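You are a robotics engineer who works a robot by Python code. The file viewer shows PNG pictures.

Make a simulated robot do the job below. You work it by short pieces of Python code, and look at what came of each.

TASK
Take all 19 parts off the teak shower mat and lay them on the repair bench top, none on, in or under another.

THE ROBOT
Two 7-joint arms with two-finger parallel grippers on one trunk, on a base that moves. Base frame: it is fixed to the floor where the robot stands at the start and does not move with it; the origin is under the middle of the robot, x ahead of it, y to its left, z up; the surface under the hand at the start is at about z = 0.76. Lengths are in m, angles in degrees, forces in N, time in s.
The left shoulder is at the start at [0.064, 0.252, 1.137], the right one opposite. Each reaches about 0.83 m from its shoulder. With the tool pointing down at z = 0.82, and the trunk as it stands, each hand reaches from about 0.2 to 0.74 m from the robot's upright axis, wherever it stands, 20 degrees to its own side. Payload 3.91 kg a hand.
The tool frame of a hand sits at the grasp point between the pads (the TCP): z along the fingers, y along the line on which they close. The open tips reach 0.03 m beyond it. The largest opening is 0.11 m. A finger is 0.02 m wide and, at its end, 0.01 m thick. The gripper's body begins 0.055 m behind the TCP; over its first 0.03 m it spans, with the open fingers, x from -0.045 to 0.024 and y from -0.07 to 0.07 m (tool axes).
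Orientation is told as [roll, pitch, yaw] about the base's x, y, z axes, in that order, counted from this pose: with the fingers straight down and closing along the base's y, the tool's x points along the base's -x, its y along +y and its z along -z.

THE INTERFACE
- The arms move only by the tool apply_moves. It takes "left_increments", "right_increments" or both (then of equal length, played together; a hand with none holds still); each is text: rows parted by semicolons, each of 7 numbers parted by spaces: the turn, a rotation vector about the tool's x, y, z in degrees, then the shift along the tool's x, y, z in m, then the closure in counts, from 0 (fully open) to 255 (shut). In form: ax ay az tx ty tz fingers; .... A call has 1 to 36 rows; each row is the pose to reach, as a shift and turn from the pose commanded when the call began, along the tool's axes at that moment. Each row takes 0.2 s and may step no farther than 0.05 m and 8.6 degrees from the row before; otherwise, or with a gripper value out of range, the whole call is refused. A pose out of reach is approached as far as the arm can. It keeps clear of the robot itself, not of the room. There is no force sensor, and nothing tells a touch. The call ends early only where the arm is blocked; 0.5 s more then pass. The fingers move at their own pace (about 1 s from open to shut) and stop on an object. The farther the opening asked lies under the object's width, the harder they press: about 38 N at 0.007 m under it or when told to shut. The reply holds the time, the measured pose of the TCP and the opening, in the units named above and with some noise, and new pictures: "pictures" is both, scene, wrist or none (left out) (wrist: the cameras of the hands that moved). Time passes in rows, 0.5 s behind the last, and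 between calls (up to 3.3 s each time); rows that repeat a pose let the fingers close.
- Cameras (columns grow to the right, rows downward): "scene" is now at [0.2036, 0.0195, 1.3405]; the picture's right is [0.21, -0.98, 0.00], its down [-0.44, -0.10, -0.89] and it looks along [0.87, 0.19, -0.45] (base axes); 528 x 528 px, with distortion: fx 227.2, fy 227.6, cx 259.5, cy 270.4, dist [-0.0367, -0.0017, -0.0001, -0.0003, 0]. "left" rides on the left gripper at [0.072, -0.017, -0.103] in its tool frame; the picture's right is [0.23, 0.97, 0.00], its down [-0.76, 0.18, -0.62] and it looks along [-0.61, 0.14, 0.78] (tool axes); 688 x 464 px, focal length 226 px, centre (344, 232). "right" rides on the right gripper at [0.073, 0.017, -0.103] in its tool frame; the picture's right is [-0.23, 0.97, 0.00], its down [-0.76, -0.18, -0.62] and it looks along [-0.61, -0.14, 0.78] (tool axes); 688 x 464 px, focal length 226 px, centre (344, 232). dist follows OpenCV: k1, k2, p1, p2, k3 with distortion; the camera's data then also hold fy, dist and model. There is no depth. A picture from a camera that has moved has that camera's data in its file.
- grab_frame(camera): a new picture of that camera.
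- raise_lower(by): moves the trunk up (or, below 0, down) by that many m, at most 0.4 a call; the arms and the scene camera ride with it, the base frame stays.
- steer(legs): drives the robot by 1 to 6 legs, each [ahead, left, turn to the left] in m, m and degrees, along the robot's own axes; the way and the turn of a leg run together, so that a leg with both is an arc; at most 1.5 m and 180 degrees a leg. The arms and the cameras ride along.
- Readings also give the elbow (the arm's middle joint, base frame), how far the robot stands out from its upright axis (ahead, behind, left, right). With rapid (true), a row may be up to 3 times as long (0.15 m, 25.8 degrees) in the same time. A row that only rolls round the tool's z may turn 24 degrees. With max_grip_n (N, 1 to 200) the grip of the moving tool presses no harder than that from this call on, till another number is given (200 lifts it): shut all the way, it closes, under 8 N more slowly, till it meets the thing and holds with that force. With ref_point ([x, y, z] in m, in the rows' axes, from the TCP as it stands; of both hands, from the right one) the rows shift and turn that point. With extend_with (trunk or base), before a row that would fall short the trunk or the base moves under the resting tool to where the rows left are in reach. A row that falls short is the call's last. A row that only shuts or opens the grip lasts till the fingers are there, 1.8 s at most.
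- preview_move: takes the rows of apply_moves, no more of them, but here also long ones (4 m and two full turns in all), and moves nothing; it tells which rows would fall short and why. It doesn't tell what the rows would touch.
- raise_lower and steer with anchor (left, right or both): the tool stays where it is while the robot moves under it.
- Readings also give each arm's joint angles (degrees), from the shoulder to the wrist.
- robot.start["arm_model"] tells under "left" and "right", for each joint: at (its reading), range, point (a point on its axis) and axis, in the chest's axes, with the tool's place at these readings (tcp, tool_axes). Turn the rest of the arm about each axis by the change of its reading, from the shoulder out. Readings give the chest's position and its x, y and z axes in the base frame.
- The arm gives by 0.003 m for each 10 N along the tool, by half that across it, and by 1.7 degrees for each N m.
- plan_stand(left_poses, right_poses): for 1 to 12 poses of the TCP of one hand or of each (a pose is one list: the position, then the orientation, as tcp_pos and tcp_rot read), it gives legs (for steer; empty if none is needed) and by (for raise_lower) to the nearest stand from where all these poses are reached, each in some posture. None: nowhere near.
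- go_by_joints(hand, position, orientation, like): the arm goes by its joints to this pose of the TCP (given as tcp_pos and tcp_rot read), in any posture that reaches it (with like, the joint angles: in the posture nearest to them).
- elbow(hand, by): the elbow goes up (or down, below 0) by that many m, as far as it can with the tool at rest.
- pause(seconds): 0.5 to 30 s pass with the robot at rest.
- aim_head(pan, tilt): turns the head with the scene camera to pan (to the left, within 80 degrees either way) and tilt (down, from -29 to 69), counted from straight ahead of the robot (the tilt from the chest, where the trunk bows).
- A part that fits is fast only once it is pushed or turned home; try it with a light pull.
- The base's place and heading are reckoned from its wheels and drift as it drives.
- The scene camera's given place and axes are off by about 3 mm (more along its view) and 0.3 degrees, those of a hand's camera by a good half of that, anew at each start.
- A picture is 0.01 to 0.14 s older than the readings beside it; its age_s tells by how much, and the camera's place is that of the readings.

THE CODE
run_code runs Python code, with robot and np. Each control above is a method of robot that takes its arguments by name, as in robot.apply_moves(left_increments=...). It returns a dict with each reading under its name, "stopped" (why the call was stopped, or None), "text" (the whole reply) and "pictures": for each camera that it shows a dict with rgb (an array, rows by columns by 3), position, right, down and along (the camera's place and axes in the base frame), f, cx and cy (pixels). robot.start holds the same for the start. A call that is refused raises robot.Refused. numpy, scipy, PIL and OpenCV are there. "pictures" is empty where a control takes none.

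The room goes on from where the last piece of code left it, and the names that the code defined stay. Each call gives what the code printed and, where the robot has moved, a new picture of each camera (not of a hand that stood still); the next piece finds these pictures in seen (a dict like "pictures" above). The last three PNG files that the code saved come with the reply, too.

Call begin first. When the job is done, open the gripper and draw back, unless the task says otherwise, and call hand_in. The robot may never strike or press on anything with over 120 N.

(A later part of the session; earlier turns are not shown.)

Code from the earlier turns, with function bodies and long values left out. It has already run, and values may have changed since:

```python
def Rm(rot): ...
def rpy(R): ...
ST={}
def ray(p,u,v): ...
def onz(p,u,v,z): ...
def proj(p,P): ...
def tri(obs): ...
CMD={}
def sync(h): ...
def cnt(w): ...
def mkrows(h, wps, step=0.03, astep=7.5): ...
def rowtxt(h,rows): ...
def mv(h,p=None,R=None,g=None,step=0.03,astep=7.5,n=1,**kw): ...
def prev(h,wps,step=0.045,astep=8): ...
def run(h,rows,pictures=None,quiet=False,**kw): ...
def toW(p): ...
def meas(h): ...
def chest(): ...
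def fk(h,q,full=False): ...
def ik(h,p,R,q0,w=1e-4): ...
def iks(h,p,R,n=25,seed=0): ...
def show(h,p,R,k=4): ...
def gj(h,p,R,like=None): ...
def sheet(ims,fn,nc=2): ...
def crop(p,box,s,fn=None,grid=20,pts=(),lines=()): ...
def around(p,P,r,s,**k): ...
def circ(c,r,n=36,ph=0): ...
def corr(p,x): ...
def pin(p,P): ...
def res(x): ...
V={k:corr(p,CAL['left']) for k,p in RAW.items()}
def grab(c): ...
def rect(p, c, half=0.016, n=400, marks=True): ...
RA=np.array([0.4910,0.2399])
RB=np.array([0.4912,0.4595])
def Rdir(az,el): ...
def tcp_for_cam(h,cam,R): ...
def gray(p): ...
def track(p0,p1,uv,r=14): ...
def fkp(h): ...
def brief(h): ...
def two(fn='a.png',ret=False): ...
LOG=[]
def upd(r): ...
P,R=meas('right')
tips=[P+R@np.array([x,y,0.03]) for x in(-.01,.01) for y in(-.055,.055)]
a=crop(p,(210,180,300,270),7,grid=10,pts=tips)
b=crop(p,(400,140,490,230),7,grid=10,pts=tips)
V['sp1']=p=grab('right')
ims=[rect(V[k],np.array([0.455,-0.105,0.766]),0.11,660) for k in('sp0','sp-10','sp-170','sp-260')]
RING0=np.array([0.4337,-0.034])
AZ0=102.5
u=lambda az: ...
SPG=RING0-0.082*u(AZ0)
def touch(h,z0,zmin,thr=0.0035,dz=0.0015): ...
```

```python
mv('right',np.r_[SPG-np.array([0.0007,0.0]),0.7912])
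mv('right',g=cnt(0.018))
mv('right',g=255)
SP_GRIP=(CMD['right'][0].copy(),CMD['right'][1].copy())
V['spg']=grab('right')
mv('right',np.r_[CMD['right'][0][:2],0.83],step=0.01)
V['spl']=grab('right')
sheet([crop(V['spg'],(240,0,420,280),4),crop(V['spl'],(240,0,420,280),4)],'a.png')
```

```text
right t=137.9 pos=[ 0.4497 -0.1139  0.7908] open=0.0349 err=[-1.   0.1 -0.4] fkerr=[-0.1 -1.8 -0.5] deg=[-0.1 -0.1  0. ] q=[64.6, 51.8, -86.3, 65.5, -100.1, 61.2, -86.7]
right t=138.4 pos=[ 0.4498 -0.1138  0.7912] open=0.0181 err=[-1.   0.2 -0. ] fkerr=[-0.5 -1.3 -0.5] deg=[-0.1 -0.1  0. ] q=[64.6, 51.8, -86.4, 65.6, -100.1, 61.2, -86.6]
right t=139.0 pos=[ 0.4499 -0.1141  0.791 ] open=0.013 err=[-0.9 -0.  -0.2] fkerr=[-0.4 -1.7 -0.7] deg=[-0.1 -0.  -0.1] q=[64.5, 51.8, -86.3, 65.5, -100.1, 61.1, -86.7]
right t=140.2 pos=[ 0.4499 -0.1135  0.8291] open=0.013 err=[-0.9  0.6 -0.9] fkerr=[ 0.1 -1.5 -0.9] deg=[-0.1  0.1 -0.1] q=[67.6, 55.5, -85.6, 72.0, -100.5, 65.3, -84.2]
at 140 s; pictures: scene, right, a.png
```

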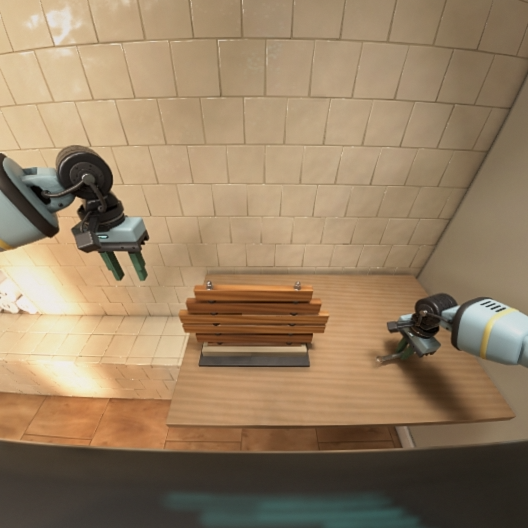

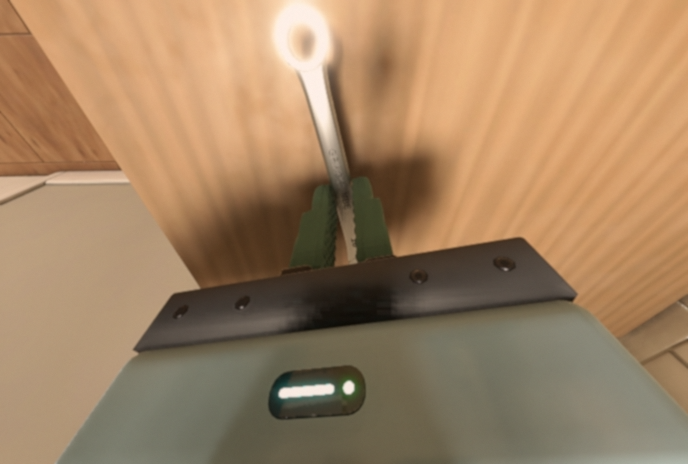

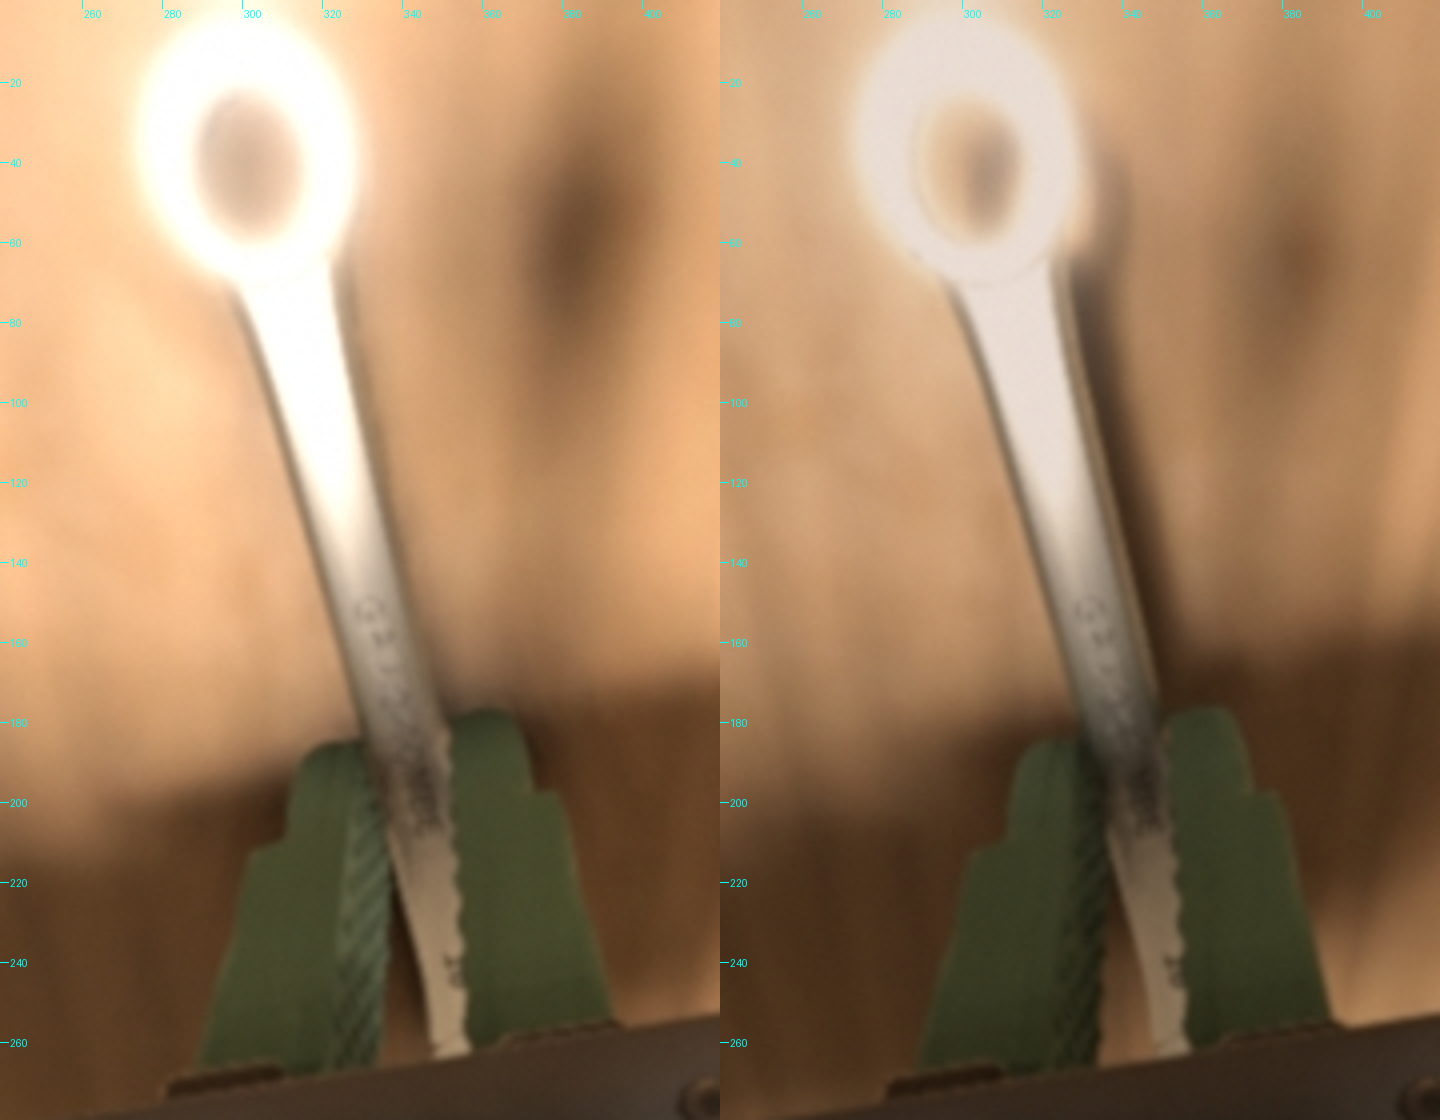

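```python
def Rax(z,x):
    z=np.array(z,float);z/=np.linalg.norm(z);x=np.array(x,float);x-=z*(x@z);x/=np.linalg.norm(x);return np.c_[x,np.cross(z,x),z]
ims=[]
for nm,c,ys in(('B',RB,(0,180)),('A',RA,(180,0))):
    for y in ys:
        if y==180 and nm=='B': mv('left',np.r_[c,1.125],Rm([0,0,90]),quiet=True)
        if y==0 and nm=='A': mv('left',np.r_[c,1.125],Rm([0,0,90]),quiet=True)
        mv('left',np.r_[c,1.125],Rm([0,0,y]),cnt(0.07)); V[nm+'n%d'%y]=p=grab('left'); ims.append(rect(p,np.r_[c,1.0545]))
sheet(ims,'a.png',4)
mv('left',[0.49,0.5,1.16],Rm([0,0,0]),cnt(0.01))
RL=Rax([-0.09,-1,0],[-1,0,0])
show('left',[0.555,0.31,1.09],RL,6)
```

```text
left t=141.9 pos=[0.4935 0.4597 1.1213] open=0.0693 err=[ 2.3  0.2 -3.7] fkerr=[ 1.9  0.8 -3.5] deg=[ 0.3  0.2 -0. ] q=[100.8, 24.8, -85.3, 82.7, -88.1, 96.7, -121.9]
left t=147.3 pos=[0.4917 0.4609 1.1239] open=0.0693 err=[ 0.5  1.4 -1.1] fkerr=[ 0.1  1.7 -0.5] deg=[ 0.3 -0.2  0.2] q=[104.0, 25.5, -88.8, 83.9, -85.4, 94.3, 58.8]
left t=149.3 pos=[0.4912 0.2423 1.1251] open=0.0693 err=[0.2 2.4 0.1] fkerr=[0.7 4.  0.6] deg=[ 0.3 -0.1  0. ] q=[104.3, -11.7, -88.7, 48.0, -85.8, 94.2, 60.0]
left t=155.0 pos=[0.4906 0.2428 1.1241] open=0.0693 err=[-0.4  2.9 -0.9] fkerr=[-0.7  1.4 -1.5] deg=[-0.1 -0.4  0.1] q=[103.3, -11.8, -87.1, 48.4, -87.7, 94.5, -119.6]
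left t=157.4 pos=[0.4903 0.5003 1.158 ] open=0.0093 err=[ 0.3  0.3 -2. ] fkerr=[-0.6 -0.  -0.9] deg=[0.1 0.1 0.1] q=[104.7, 30.4, -83.9, 85.3, -85.1, 99.8, -124.4]
left [0.555, 0.31, 1.09] [-90.   0.  -5.]
   26 [ 62.   3. -30.  49. 114. -75.   7.] [0.28 0.59 1.08]
   21 [ 60.  -2. -18.  49. 102. -81.   9.] [0.27 0.57 1.07]
   19 [ 59.  -4. -13.  49.  97. -83.   9.] [0.27 0.56 1.07]
   18 [ 59.  -5. -10.  49.  93. -84.   9.] [0.27 0.56 1.07]
   17 [ 59.  -6.  -7.  49.  91. -86.   9.] [0.27 0.55 1.07]
   9 [ 59. -14.  11.  49.  73. -94.   8.] [0.26 0.52 1.07]
at 157 s; pictures: scene, left, a.png
```

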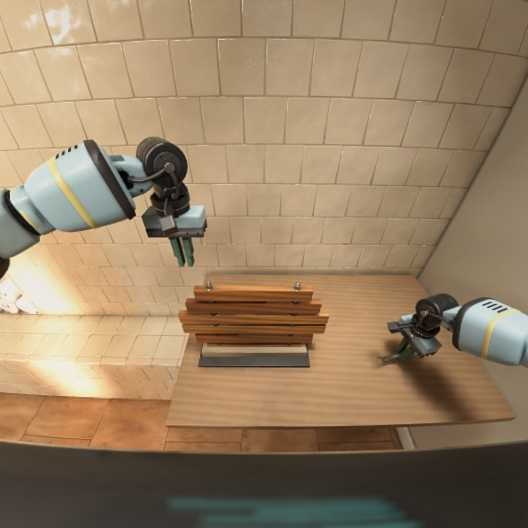

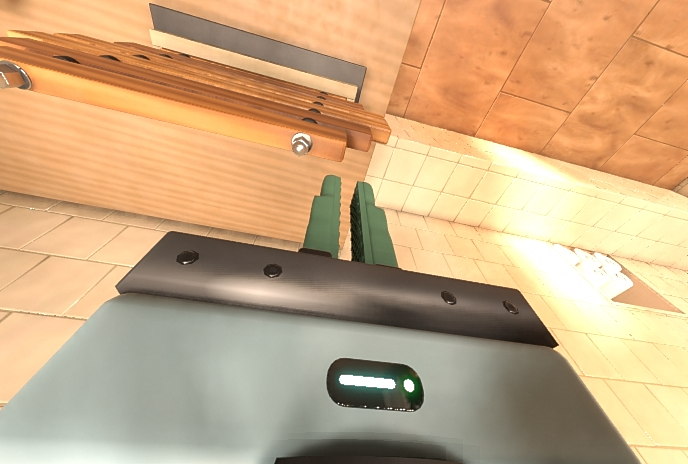

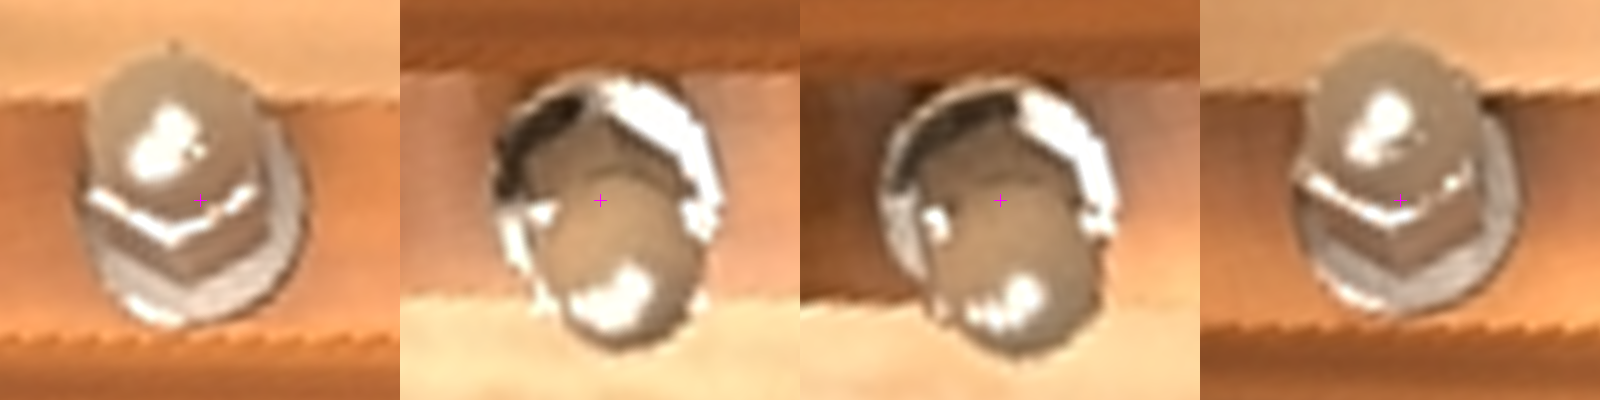

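```python
RA=np.array([0.4912,0.2398]);RB=np.array([0.4912,0.4595])
def obs_pose(h,tgt,az,dist,el=0,up=0.03):
    R=Rdir(az,el); cam=np.array(tgt,float)+[0,0,up]-dist*np.r_[u(az),0]
    return tcp_for_cam(h,cam,R),R
Po,Ro=obs_pose('left',np.r_[RA,1.06],-50,0.195); print(Po)
q,e=ik('left',Po,Ro,[24,45,-47,115,-16,0,-122]); print(q,e,fk('left',q,True)[2][3])
mv('left',[0.38,0.66,1.16],Rm([0,0,0]))
q,e=ik('left',np.array([0.34,0.60,1.05]),Rdir(-30,15),[-10,70,-20,135,-26,-18,-90]); print(q,e)
gj('left',[0.34,0.60,1.05],Rdir(-30,15),like=q)
print(prev('left',[(Po-[0.04,-0.05,0],Ro,None),(Po,Ro,None)]))
```

```text
[0.4193 0.2998 1.0178]
[  34.4422   25.8954  -59.5458  111.0716  -16.6714  -17.2409 -128.4181] 2.6078763759258404e-07 [0.1454 0.7121 0.9849]
left t=159.3 pos=[0.382  0.6593 1.1612] open=0.0093 err=[ 2.  -0.7  1.2] fkerr=[2.  0.6 1.3] deg=[-0.   0.   0.1] q=[104.1, 63.0, -81.1, 112.4, -81.7, 102.2, -129.4]
[-19.6673  80.5141  -8.5962 141.9146 -29.9184 -23.9878 -88.4661] 6.071010680200516e-07
None []
left t=164.7 pos=[0.3401 0.5992 1.0503] open=0.0093 err=[ 0.1 -0.8  0.3] fkerr=[ 0.2 -0.2  0.5] deg=[ 0.1  0.2 -0.2] q=[-20.2, 80.7, -7.7, 142.0, -29.0, -23.7, -89.1]
every row is in reach
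at 165 s; pictures: scene, left
```

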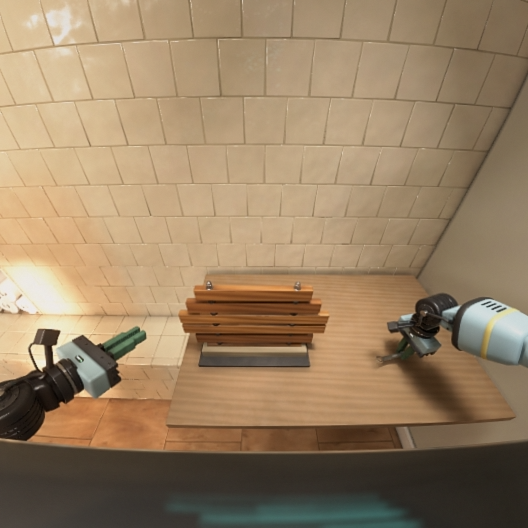

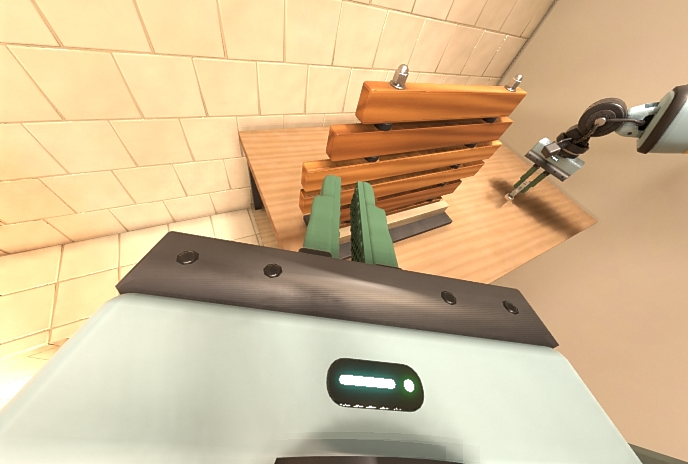

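```python
run('left',mkrows('left',[(Po-[0.04,-0.05,0],Ro,None),(Po,Ro,None)]))
RINGT=np.array([0.082,0.0,0.0311])   # ring bottom centre in tool frame
def sp_pose(c,az,zb):
    R=Rm([0,0,az-180]); return np.r_[c,zb]-R@RINGT,R
mv('right',[0.42,-0.05,1.14],Rm([0,0,-120]))
mv('right',[0.40,0.10,1.14],Rm([0,0,-180]))
P,R=sp_pose(RA,0,1.10); mv('right',P,R)
P,R=sp_pose(RA,0,1.082); mv('right',P,R,step=0.01)
def spv(c,ret=False):
    a=grab('right'); b=grab('left'); V['r']=a;V['l']=b
    ims=[crop(a,(255,0,355,100),7,grid=10),around(b,np.r_[c,1.07],50,7,grid=10)]
    if ret: return ims
    sheet(ims,'a.png')
spv(RA)
```

```text
left t=167.7 pos=[0.4187 0.2998 1.0171] open=0.0093 err=[-0.6  0.1 -0.7] fkerr=[-1.6 -1.9 -1.8] deg=[-0.1 -0.2  0. ] q=[34.6, 26.1, -60.3, 110.7, -19.1, -17.0, -125.8]
right t=170.3 pos=[ 0.4192 -0.0519  1.1399] open=0.013 err=[-0.8 -1.9 -0.1] fkerr=[-0.5 -1.5 -0.6] deg=[ 0.  0. -0.] q=[95.1, 64.9, -73.7, 100.9, -88.7, 103.7, -23.9]
right t=172.4 pos=[0.3995 0.0999 1.1403] open=0.013 err=[-0.5 -0.1  0.3] fkerr=[ 0.2 -1.5  0.4] deg=[-0.2  0.1  0. ] q=[96.6, 49.5, -75.3, 110.7, -85.9, 103.2, 61.4]
right t=173.9 pos=[0.4114 0.2402 1.132 ] open=0.013 err=[2.2 0.4 0.9] fkerr=[ 2.2 -0.5 -0.7] deg=[-0.1 -0.   0.1] q=[97.7, 27.5, -78.7, 101.9, -87.9, 101.0, 74.4]
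right t=174.7 pos=[0.4114 0.2397 1.114 ] open=0.013 err=[ 2.2 -0.1  0.9] fkerr=[ 2.5 -1.1 -1. ] deg=[-0.2 -0.   0.1] q=[96.0, 27.9, -79.7, 102.5, -89.7, 99.6, 74.3]
at 175 s; pictures: scene, right, left, a.png
```

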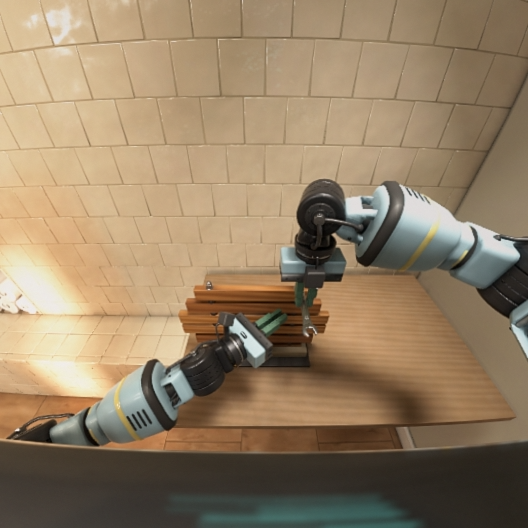

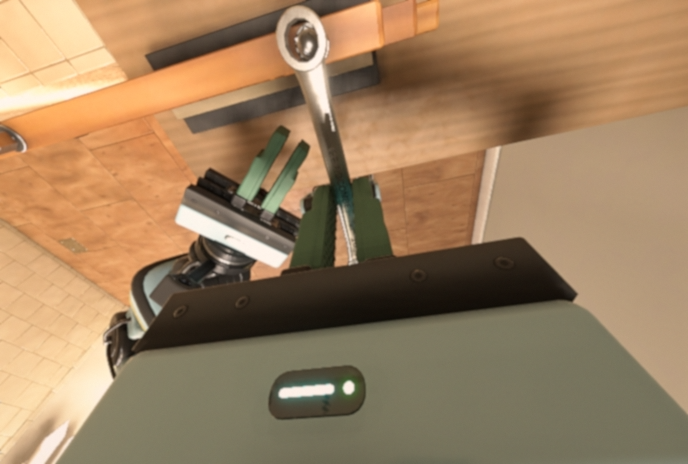

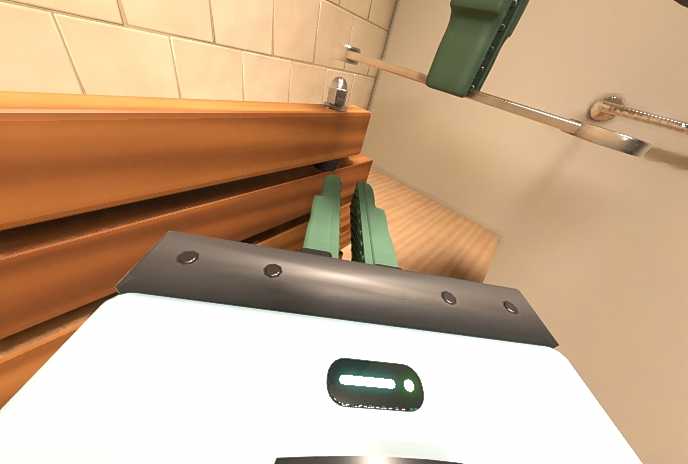

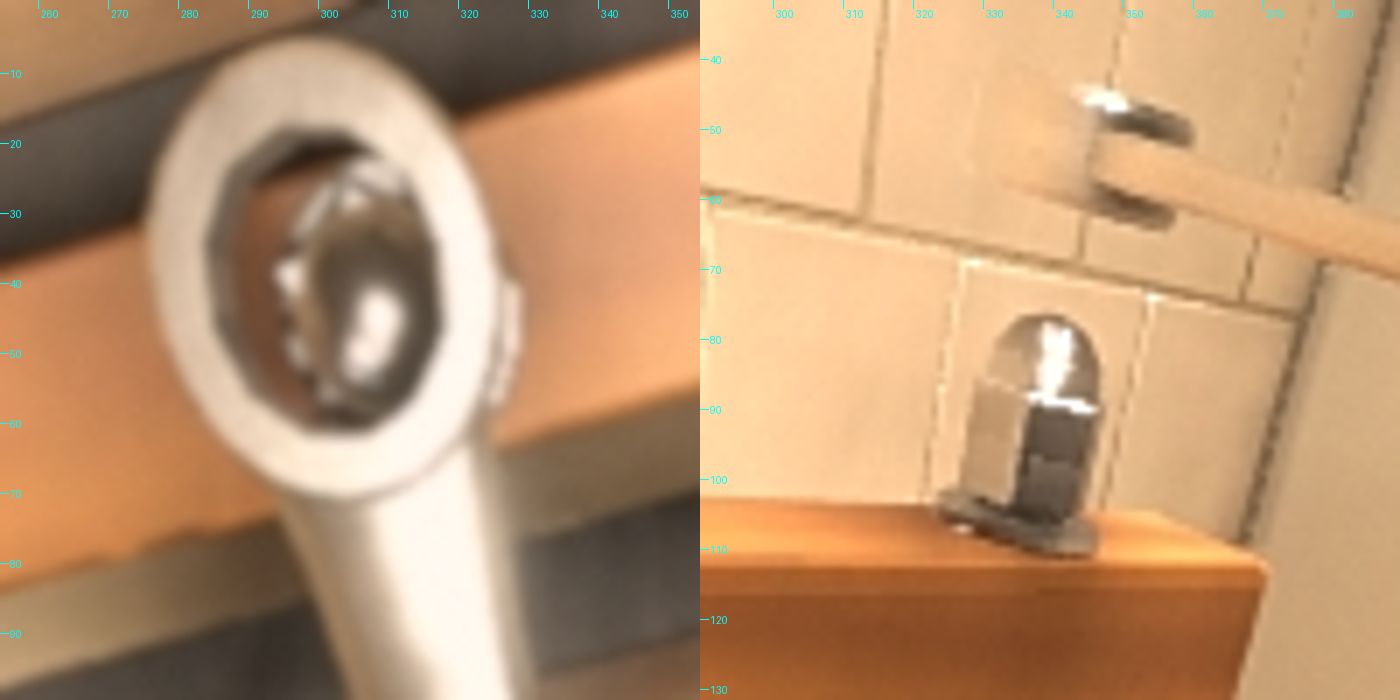

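```python
a=V['r']
sheet([rect(a,np.r_[RA,1.114-0.0311+0.008],0.015,600),rect(a,np.r_[RA,1.0645],0.015,600)],'a.png')
b=V['l']
around(b,np.r_[RA,1.07],40,10,fn='b.png',grid=10,lines=[circ(np.r_[RA,1.0546],0.0093),circ(np.r_[RA,1.0645],0.0075,6),circ(np.r_[RA+[0.002,0],1.083],0.0105),circ(np.r_[RA+[0.002,0],1.091],0.0105)])
```

```text
at 175 s; pictures: a.png, b.png
```

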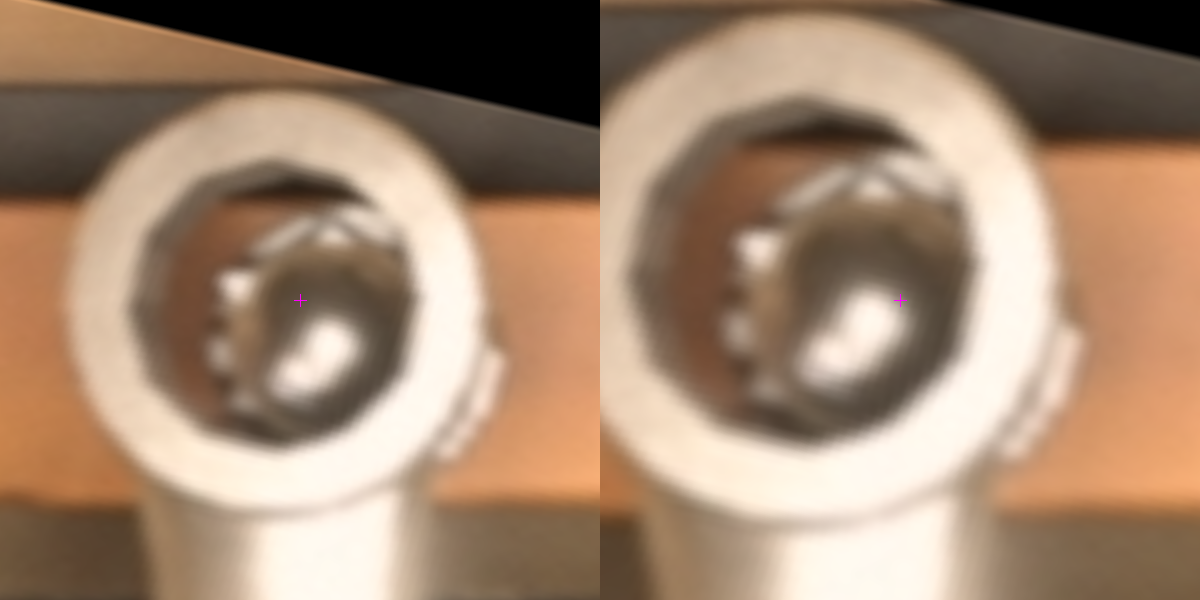

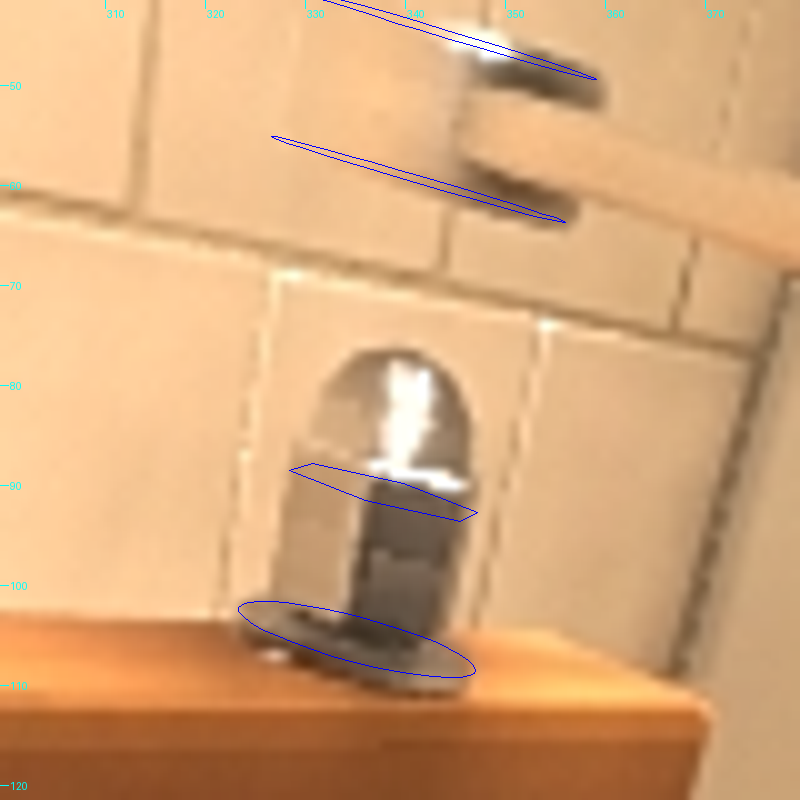

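```python
c=RA+[-0.0007,0]
ims=[]
for zb in(1.069,1.0635):
    P,R=sp_pose(c,1.0,zb); mv('right',P,R,step=0.004); ims+=spv(RA,True)
sheet(ims,'a.png')
```

```text
right t=175.8 pos=[0.4096 0.2393 1.1007] open=0.013 err=[1.1 0.9 0.6] fkerr=[ 1.8  0.1 -0. ] deg=[-0.1 -0.  -0.3] q=[94.9, 28.2, -80.4, 103.1, -90.8, 98.6, 73.8]
right t=176.7 pos=[0.4098 0.238  1.0965] open=0.013 err=[ 1.3 -0.4  1.9] fkerr=[ 1.8 -1.7  0.2] deg=[ 0.  -0.2 -0.1] q=[94.4, 28.6, -80.7, 103.5, -91.5, 98.1, 73.6]
at 177 s; pictures: scene, right, left, a.png
```

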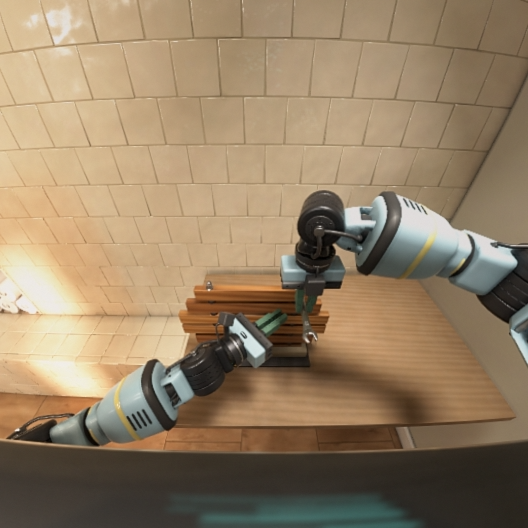

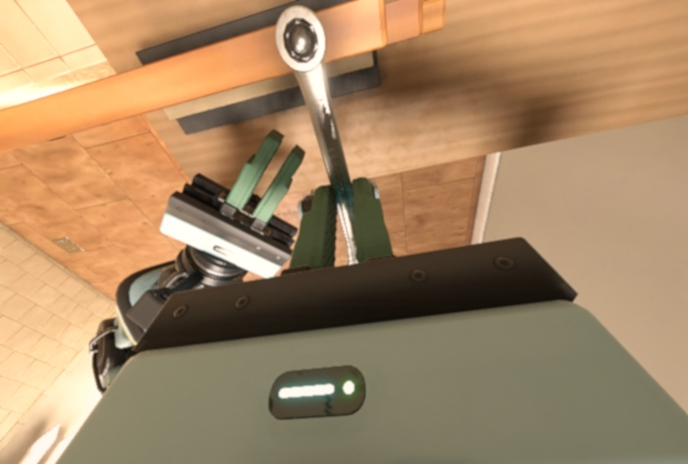

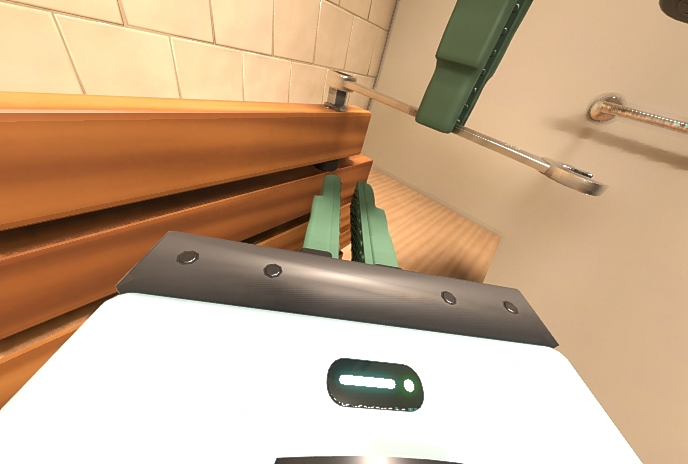

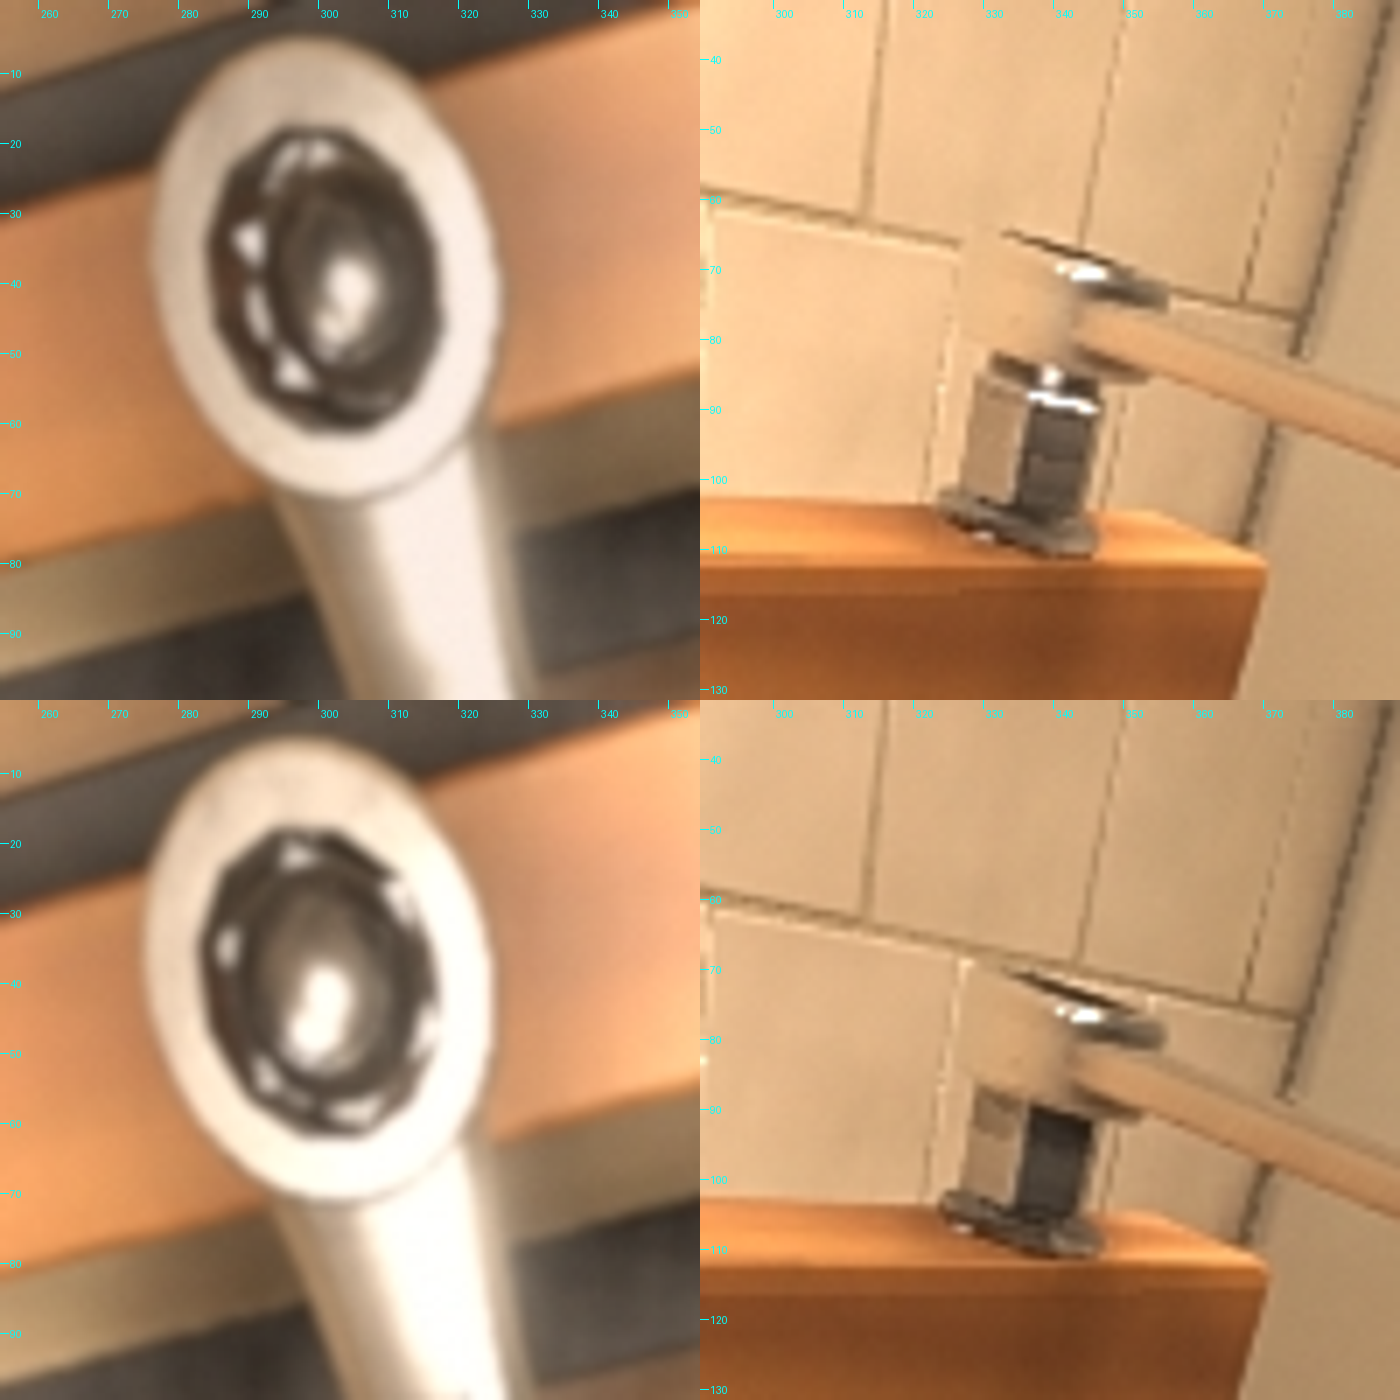

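```python
a=V['r']; zc=a['position'][2]
sheet([rect(a,np.r_[RA,1.0745],0.015,600),rect(a,np.r_[RA,1.066],0.015,600)],'a.png'); print(a['position'])
```

```text
[0.4824 0.2228 1.1999]
at 177 s; pictures: a.png
```

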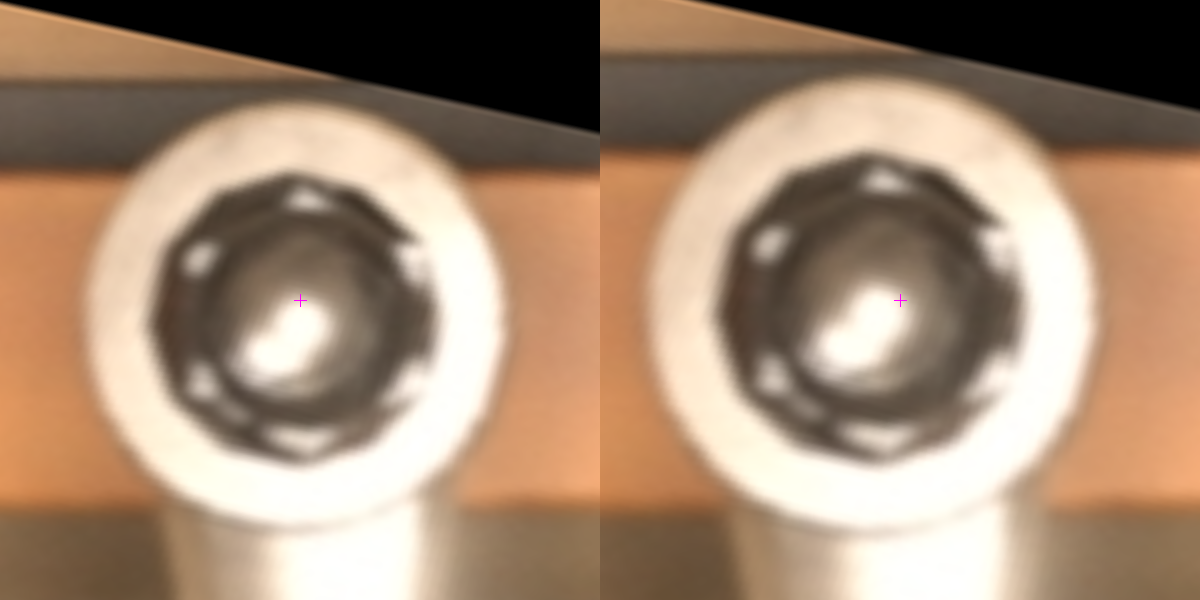

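```python
c=RA+[-0.0003,0.0006]
wps=[]
for k,(d,az) in enumerate([((0,0),0.5),((0.0006,0.0006),0),((-0.0004,0.0008),1.5),((0,0),0.5)]):
    P,R=sp_pose(c+np.array(d),az,1.0635); wps.append((P,R,None,2))
run('right',mkrows('right',wps))
spv(RA)
```

```text
right t=178.8 pos=[0.4075 0.2387 1.0941] open=0.013 err=[-1.4 -1.  -0.5] fkerr=[-0.4 -1.2 -0.3] deg=[-0.2 -0.4 -0. ] q=[94.4, 28.3, -80.8, 103.8, -91.7, 98.2, 74.6]
at 179 s; pictures: scene, left, a.png
```

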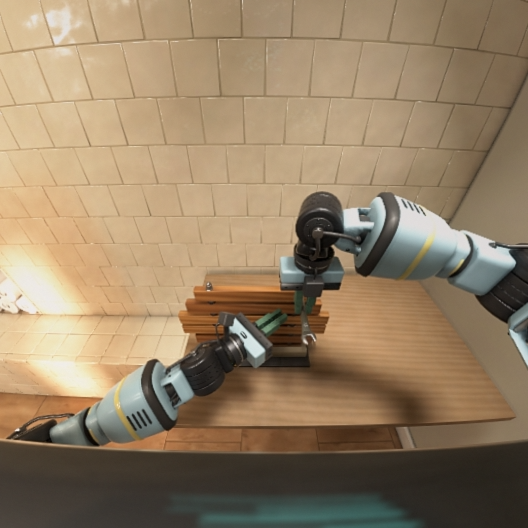

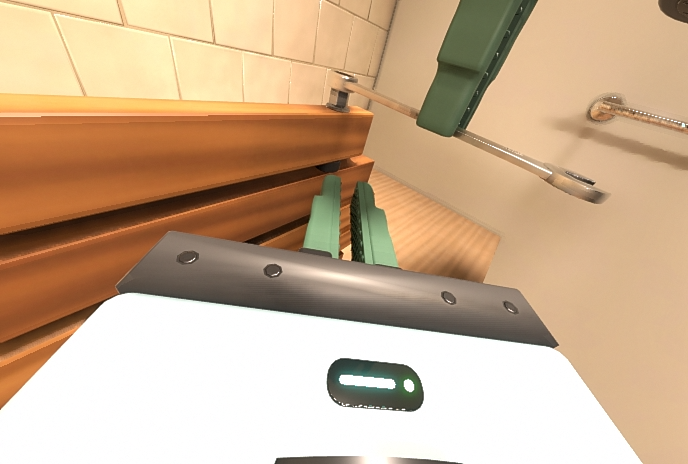

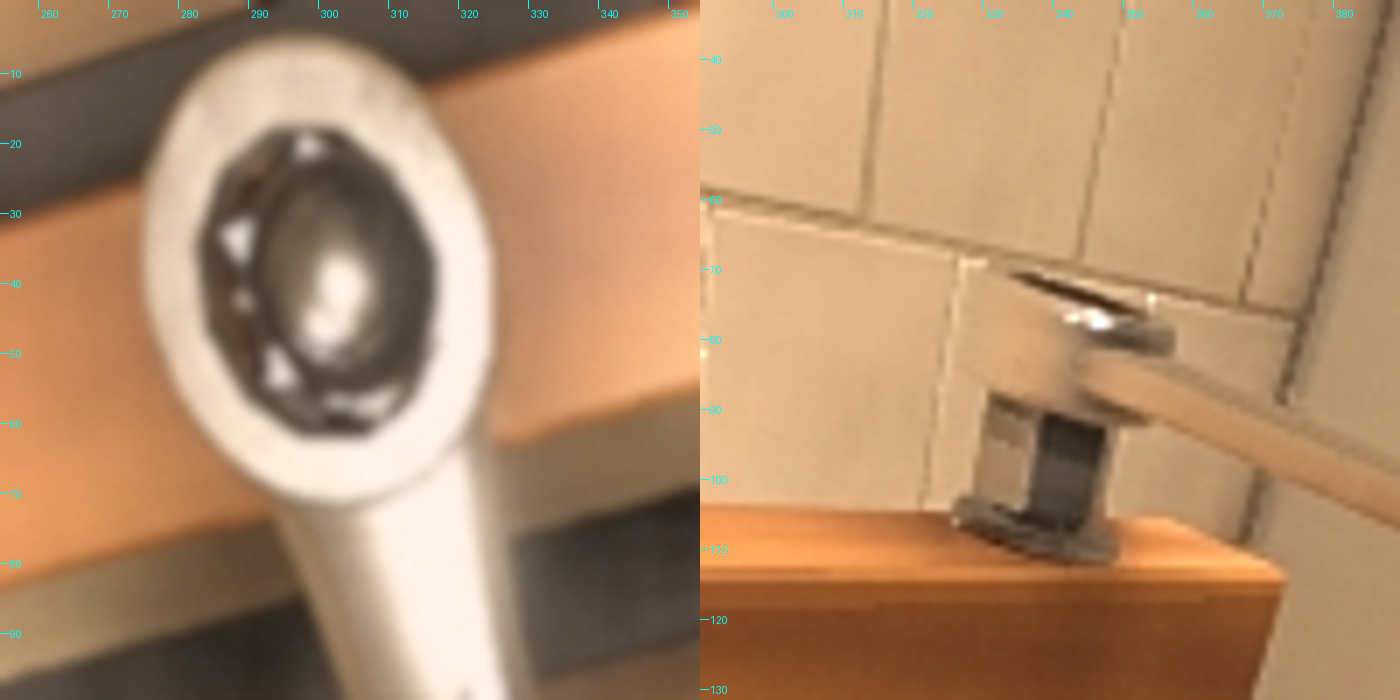

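```python
a=V['r']
def rings(fn='a.png',c=None,zt=0.1254):
    a=V['r']; z=a['position'][2]-zt; c=RA if c is None else c
    sheet([rect(a,np.r_[c,z],0.015,600),rect(a,np.r_[c,1.066],0.015,600)],fn); print(a['position'])
rings()
P,R=meas('right')
crop(V['l'],(310,40,630,220),4,'b.png',lines=[[P+R@np.array([x,0,0.027]) for x in(0.092,-0.075)]])
```

```text
[0.4796 0.2252 1.1991]
at 179 s; pictures: a.png, b.png
```

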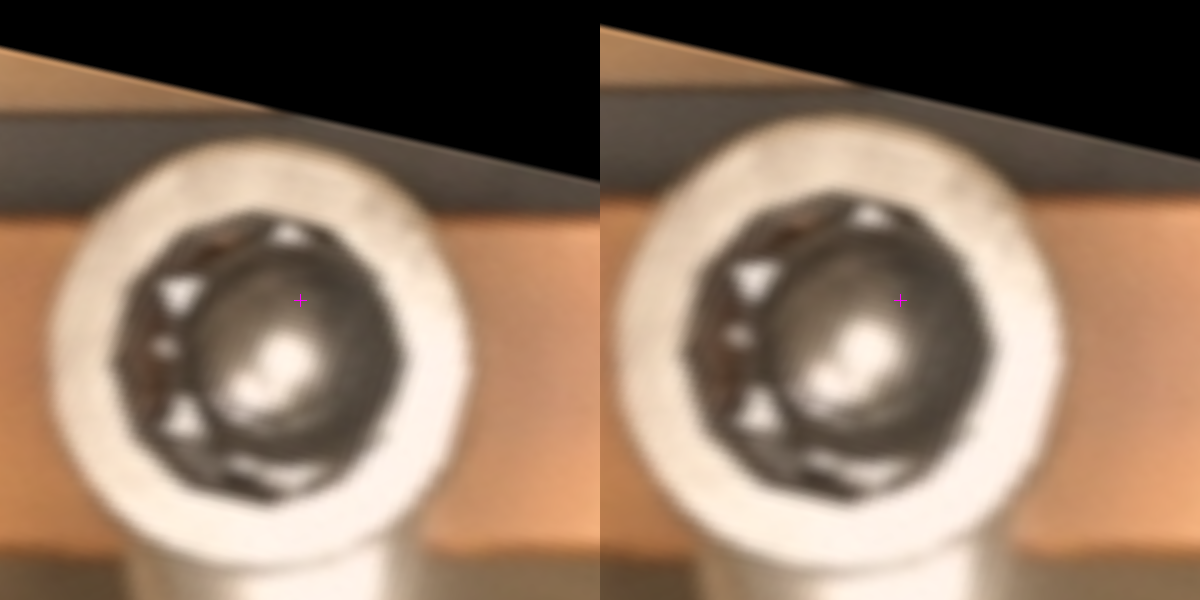

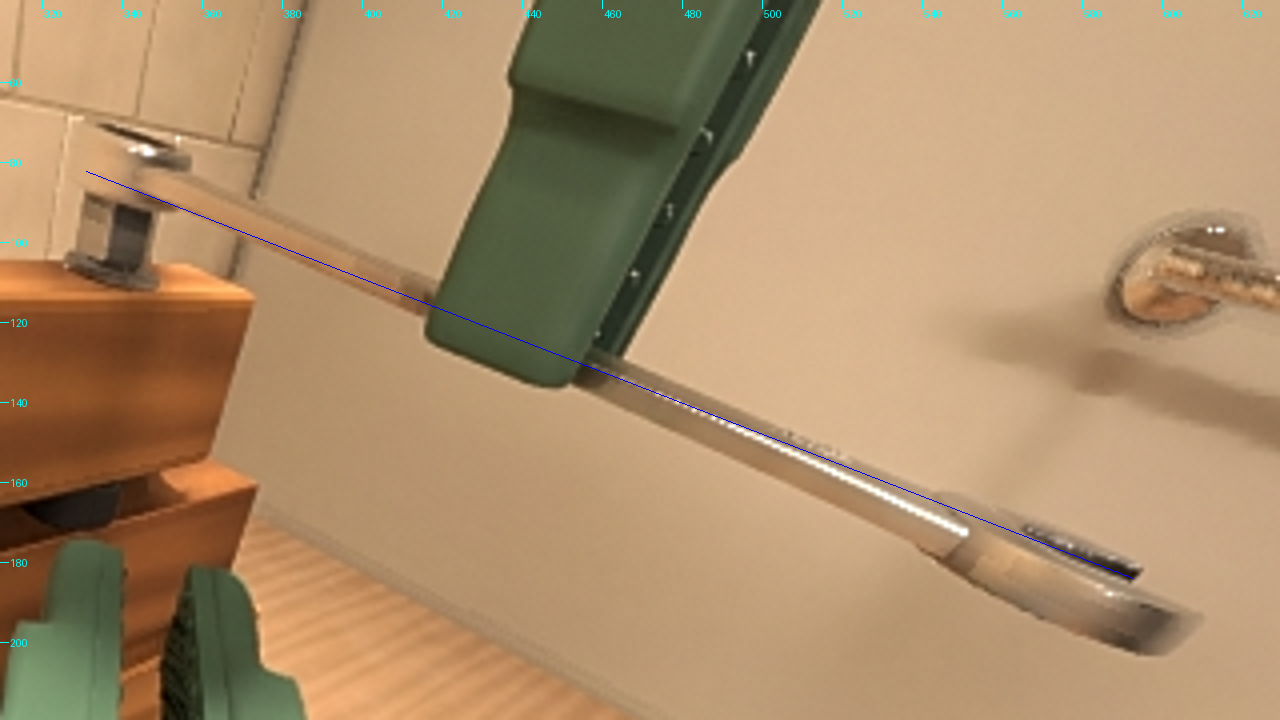

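```python
ims=[]
for c in (RA+[0.0006,0.0003],RA+[0.0018,0.0002]):
    P,R=sp_pose(c,0.5,1.0635); mv('right',P,R,n=2); ims+=spv(RA,True)
sheet(ims,'b.png'); rings()
```

```text
right t=179.3 pos=[0.4095 0.2395 1.0945] open=0.013 err=[-0.3  0.1 -0.1] fkerr=[ 0.1 -0.6 -0.4] deg=[-0.2 -0.2  0.1] q=[94.4, 28.2, -80.8, 103.4, -91.6, 98.2, 74.2]
right t=180.0 pos=[0.4109 0.2395 1.0937] open=0.013 err=[-0.1  0.3 -0.9] fkerr=[-0.1 -1.2 -1.2] deg=[-0.2 -0.1  0.1] q=[94.3, 28.2, -80.8, 103.1, -91.6, 98.2, 74.0]
[0.4836 0.2243 1.1991]
at 180 s; pictures: scene, left, b.png, a.png
```

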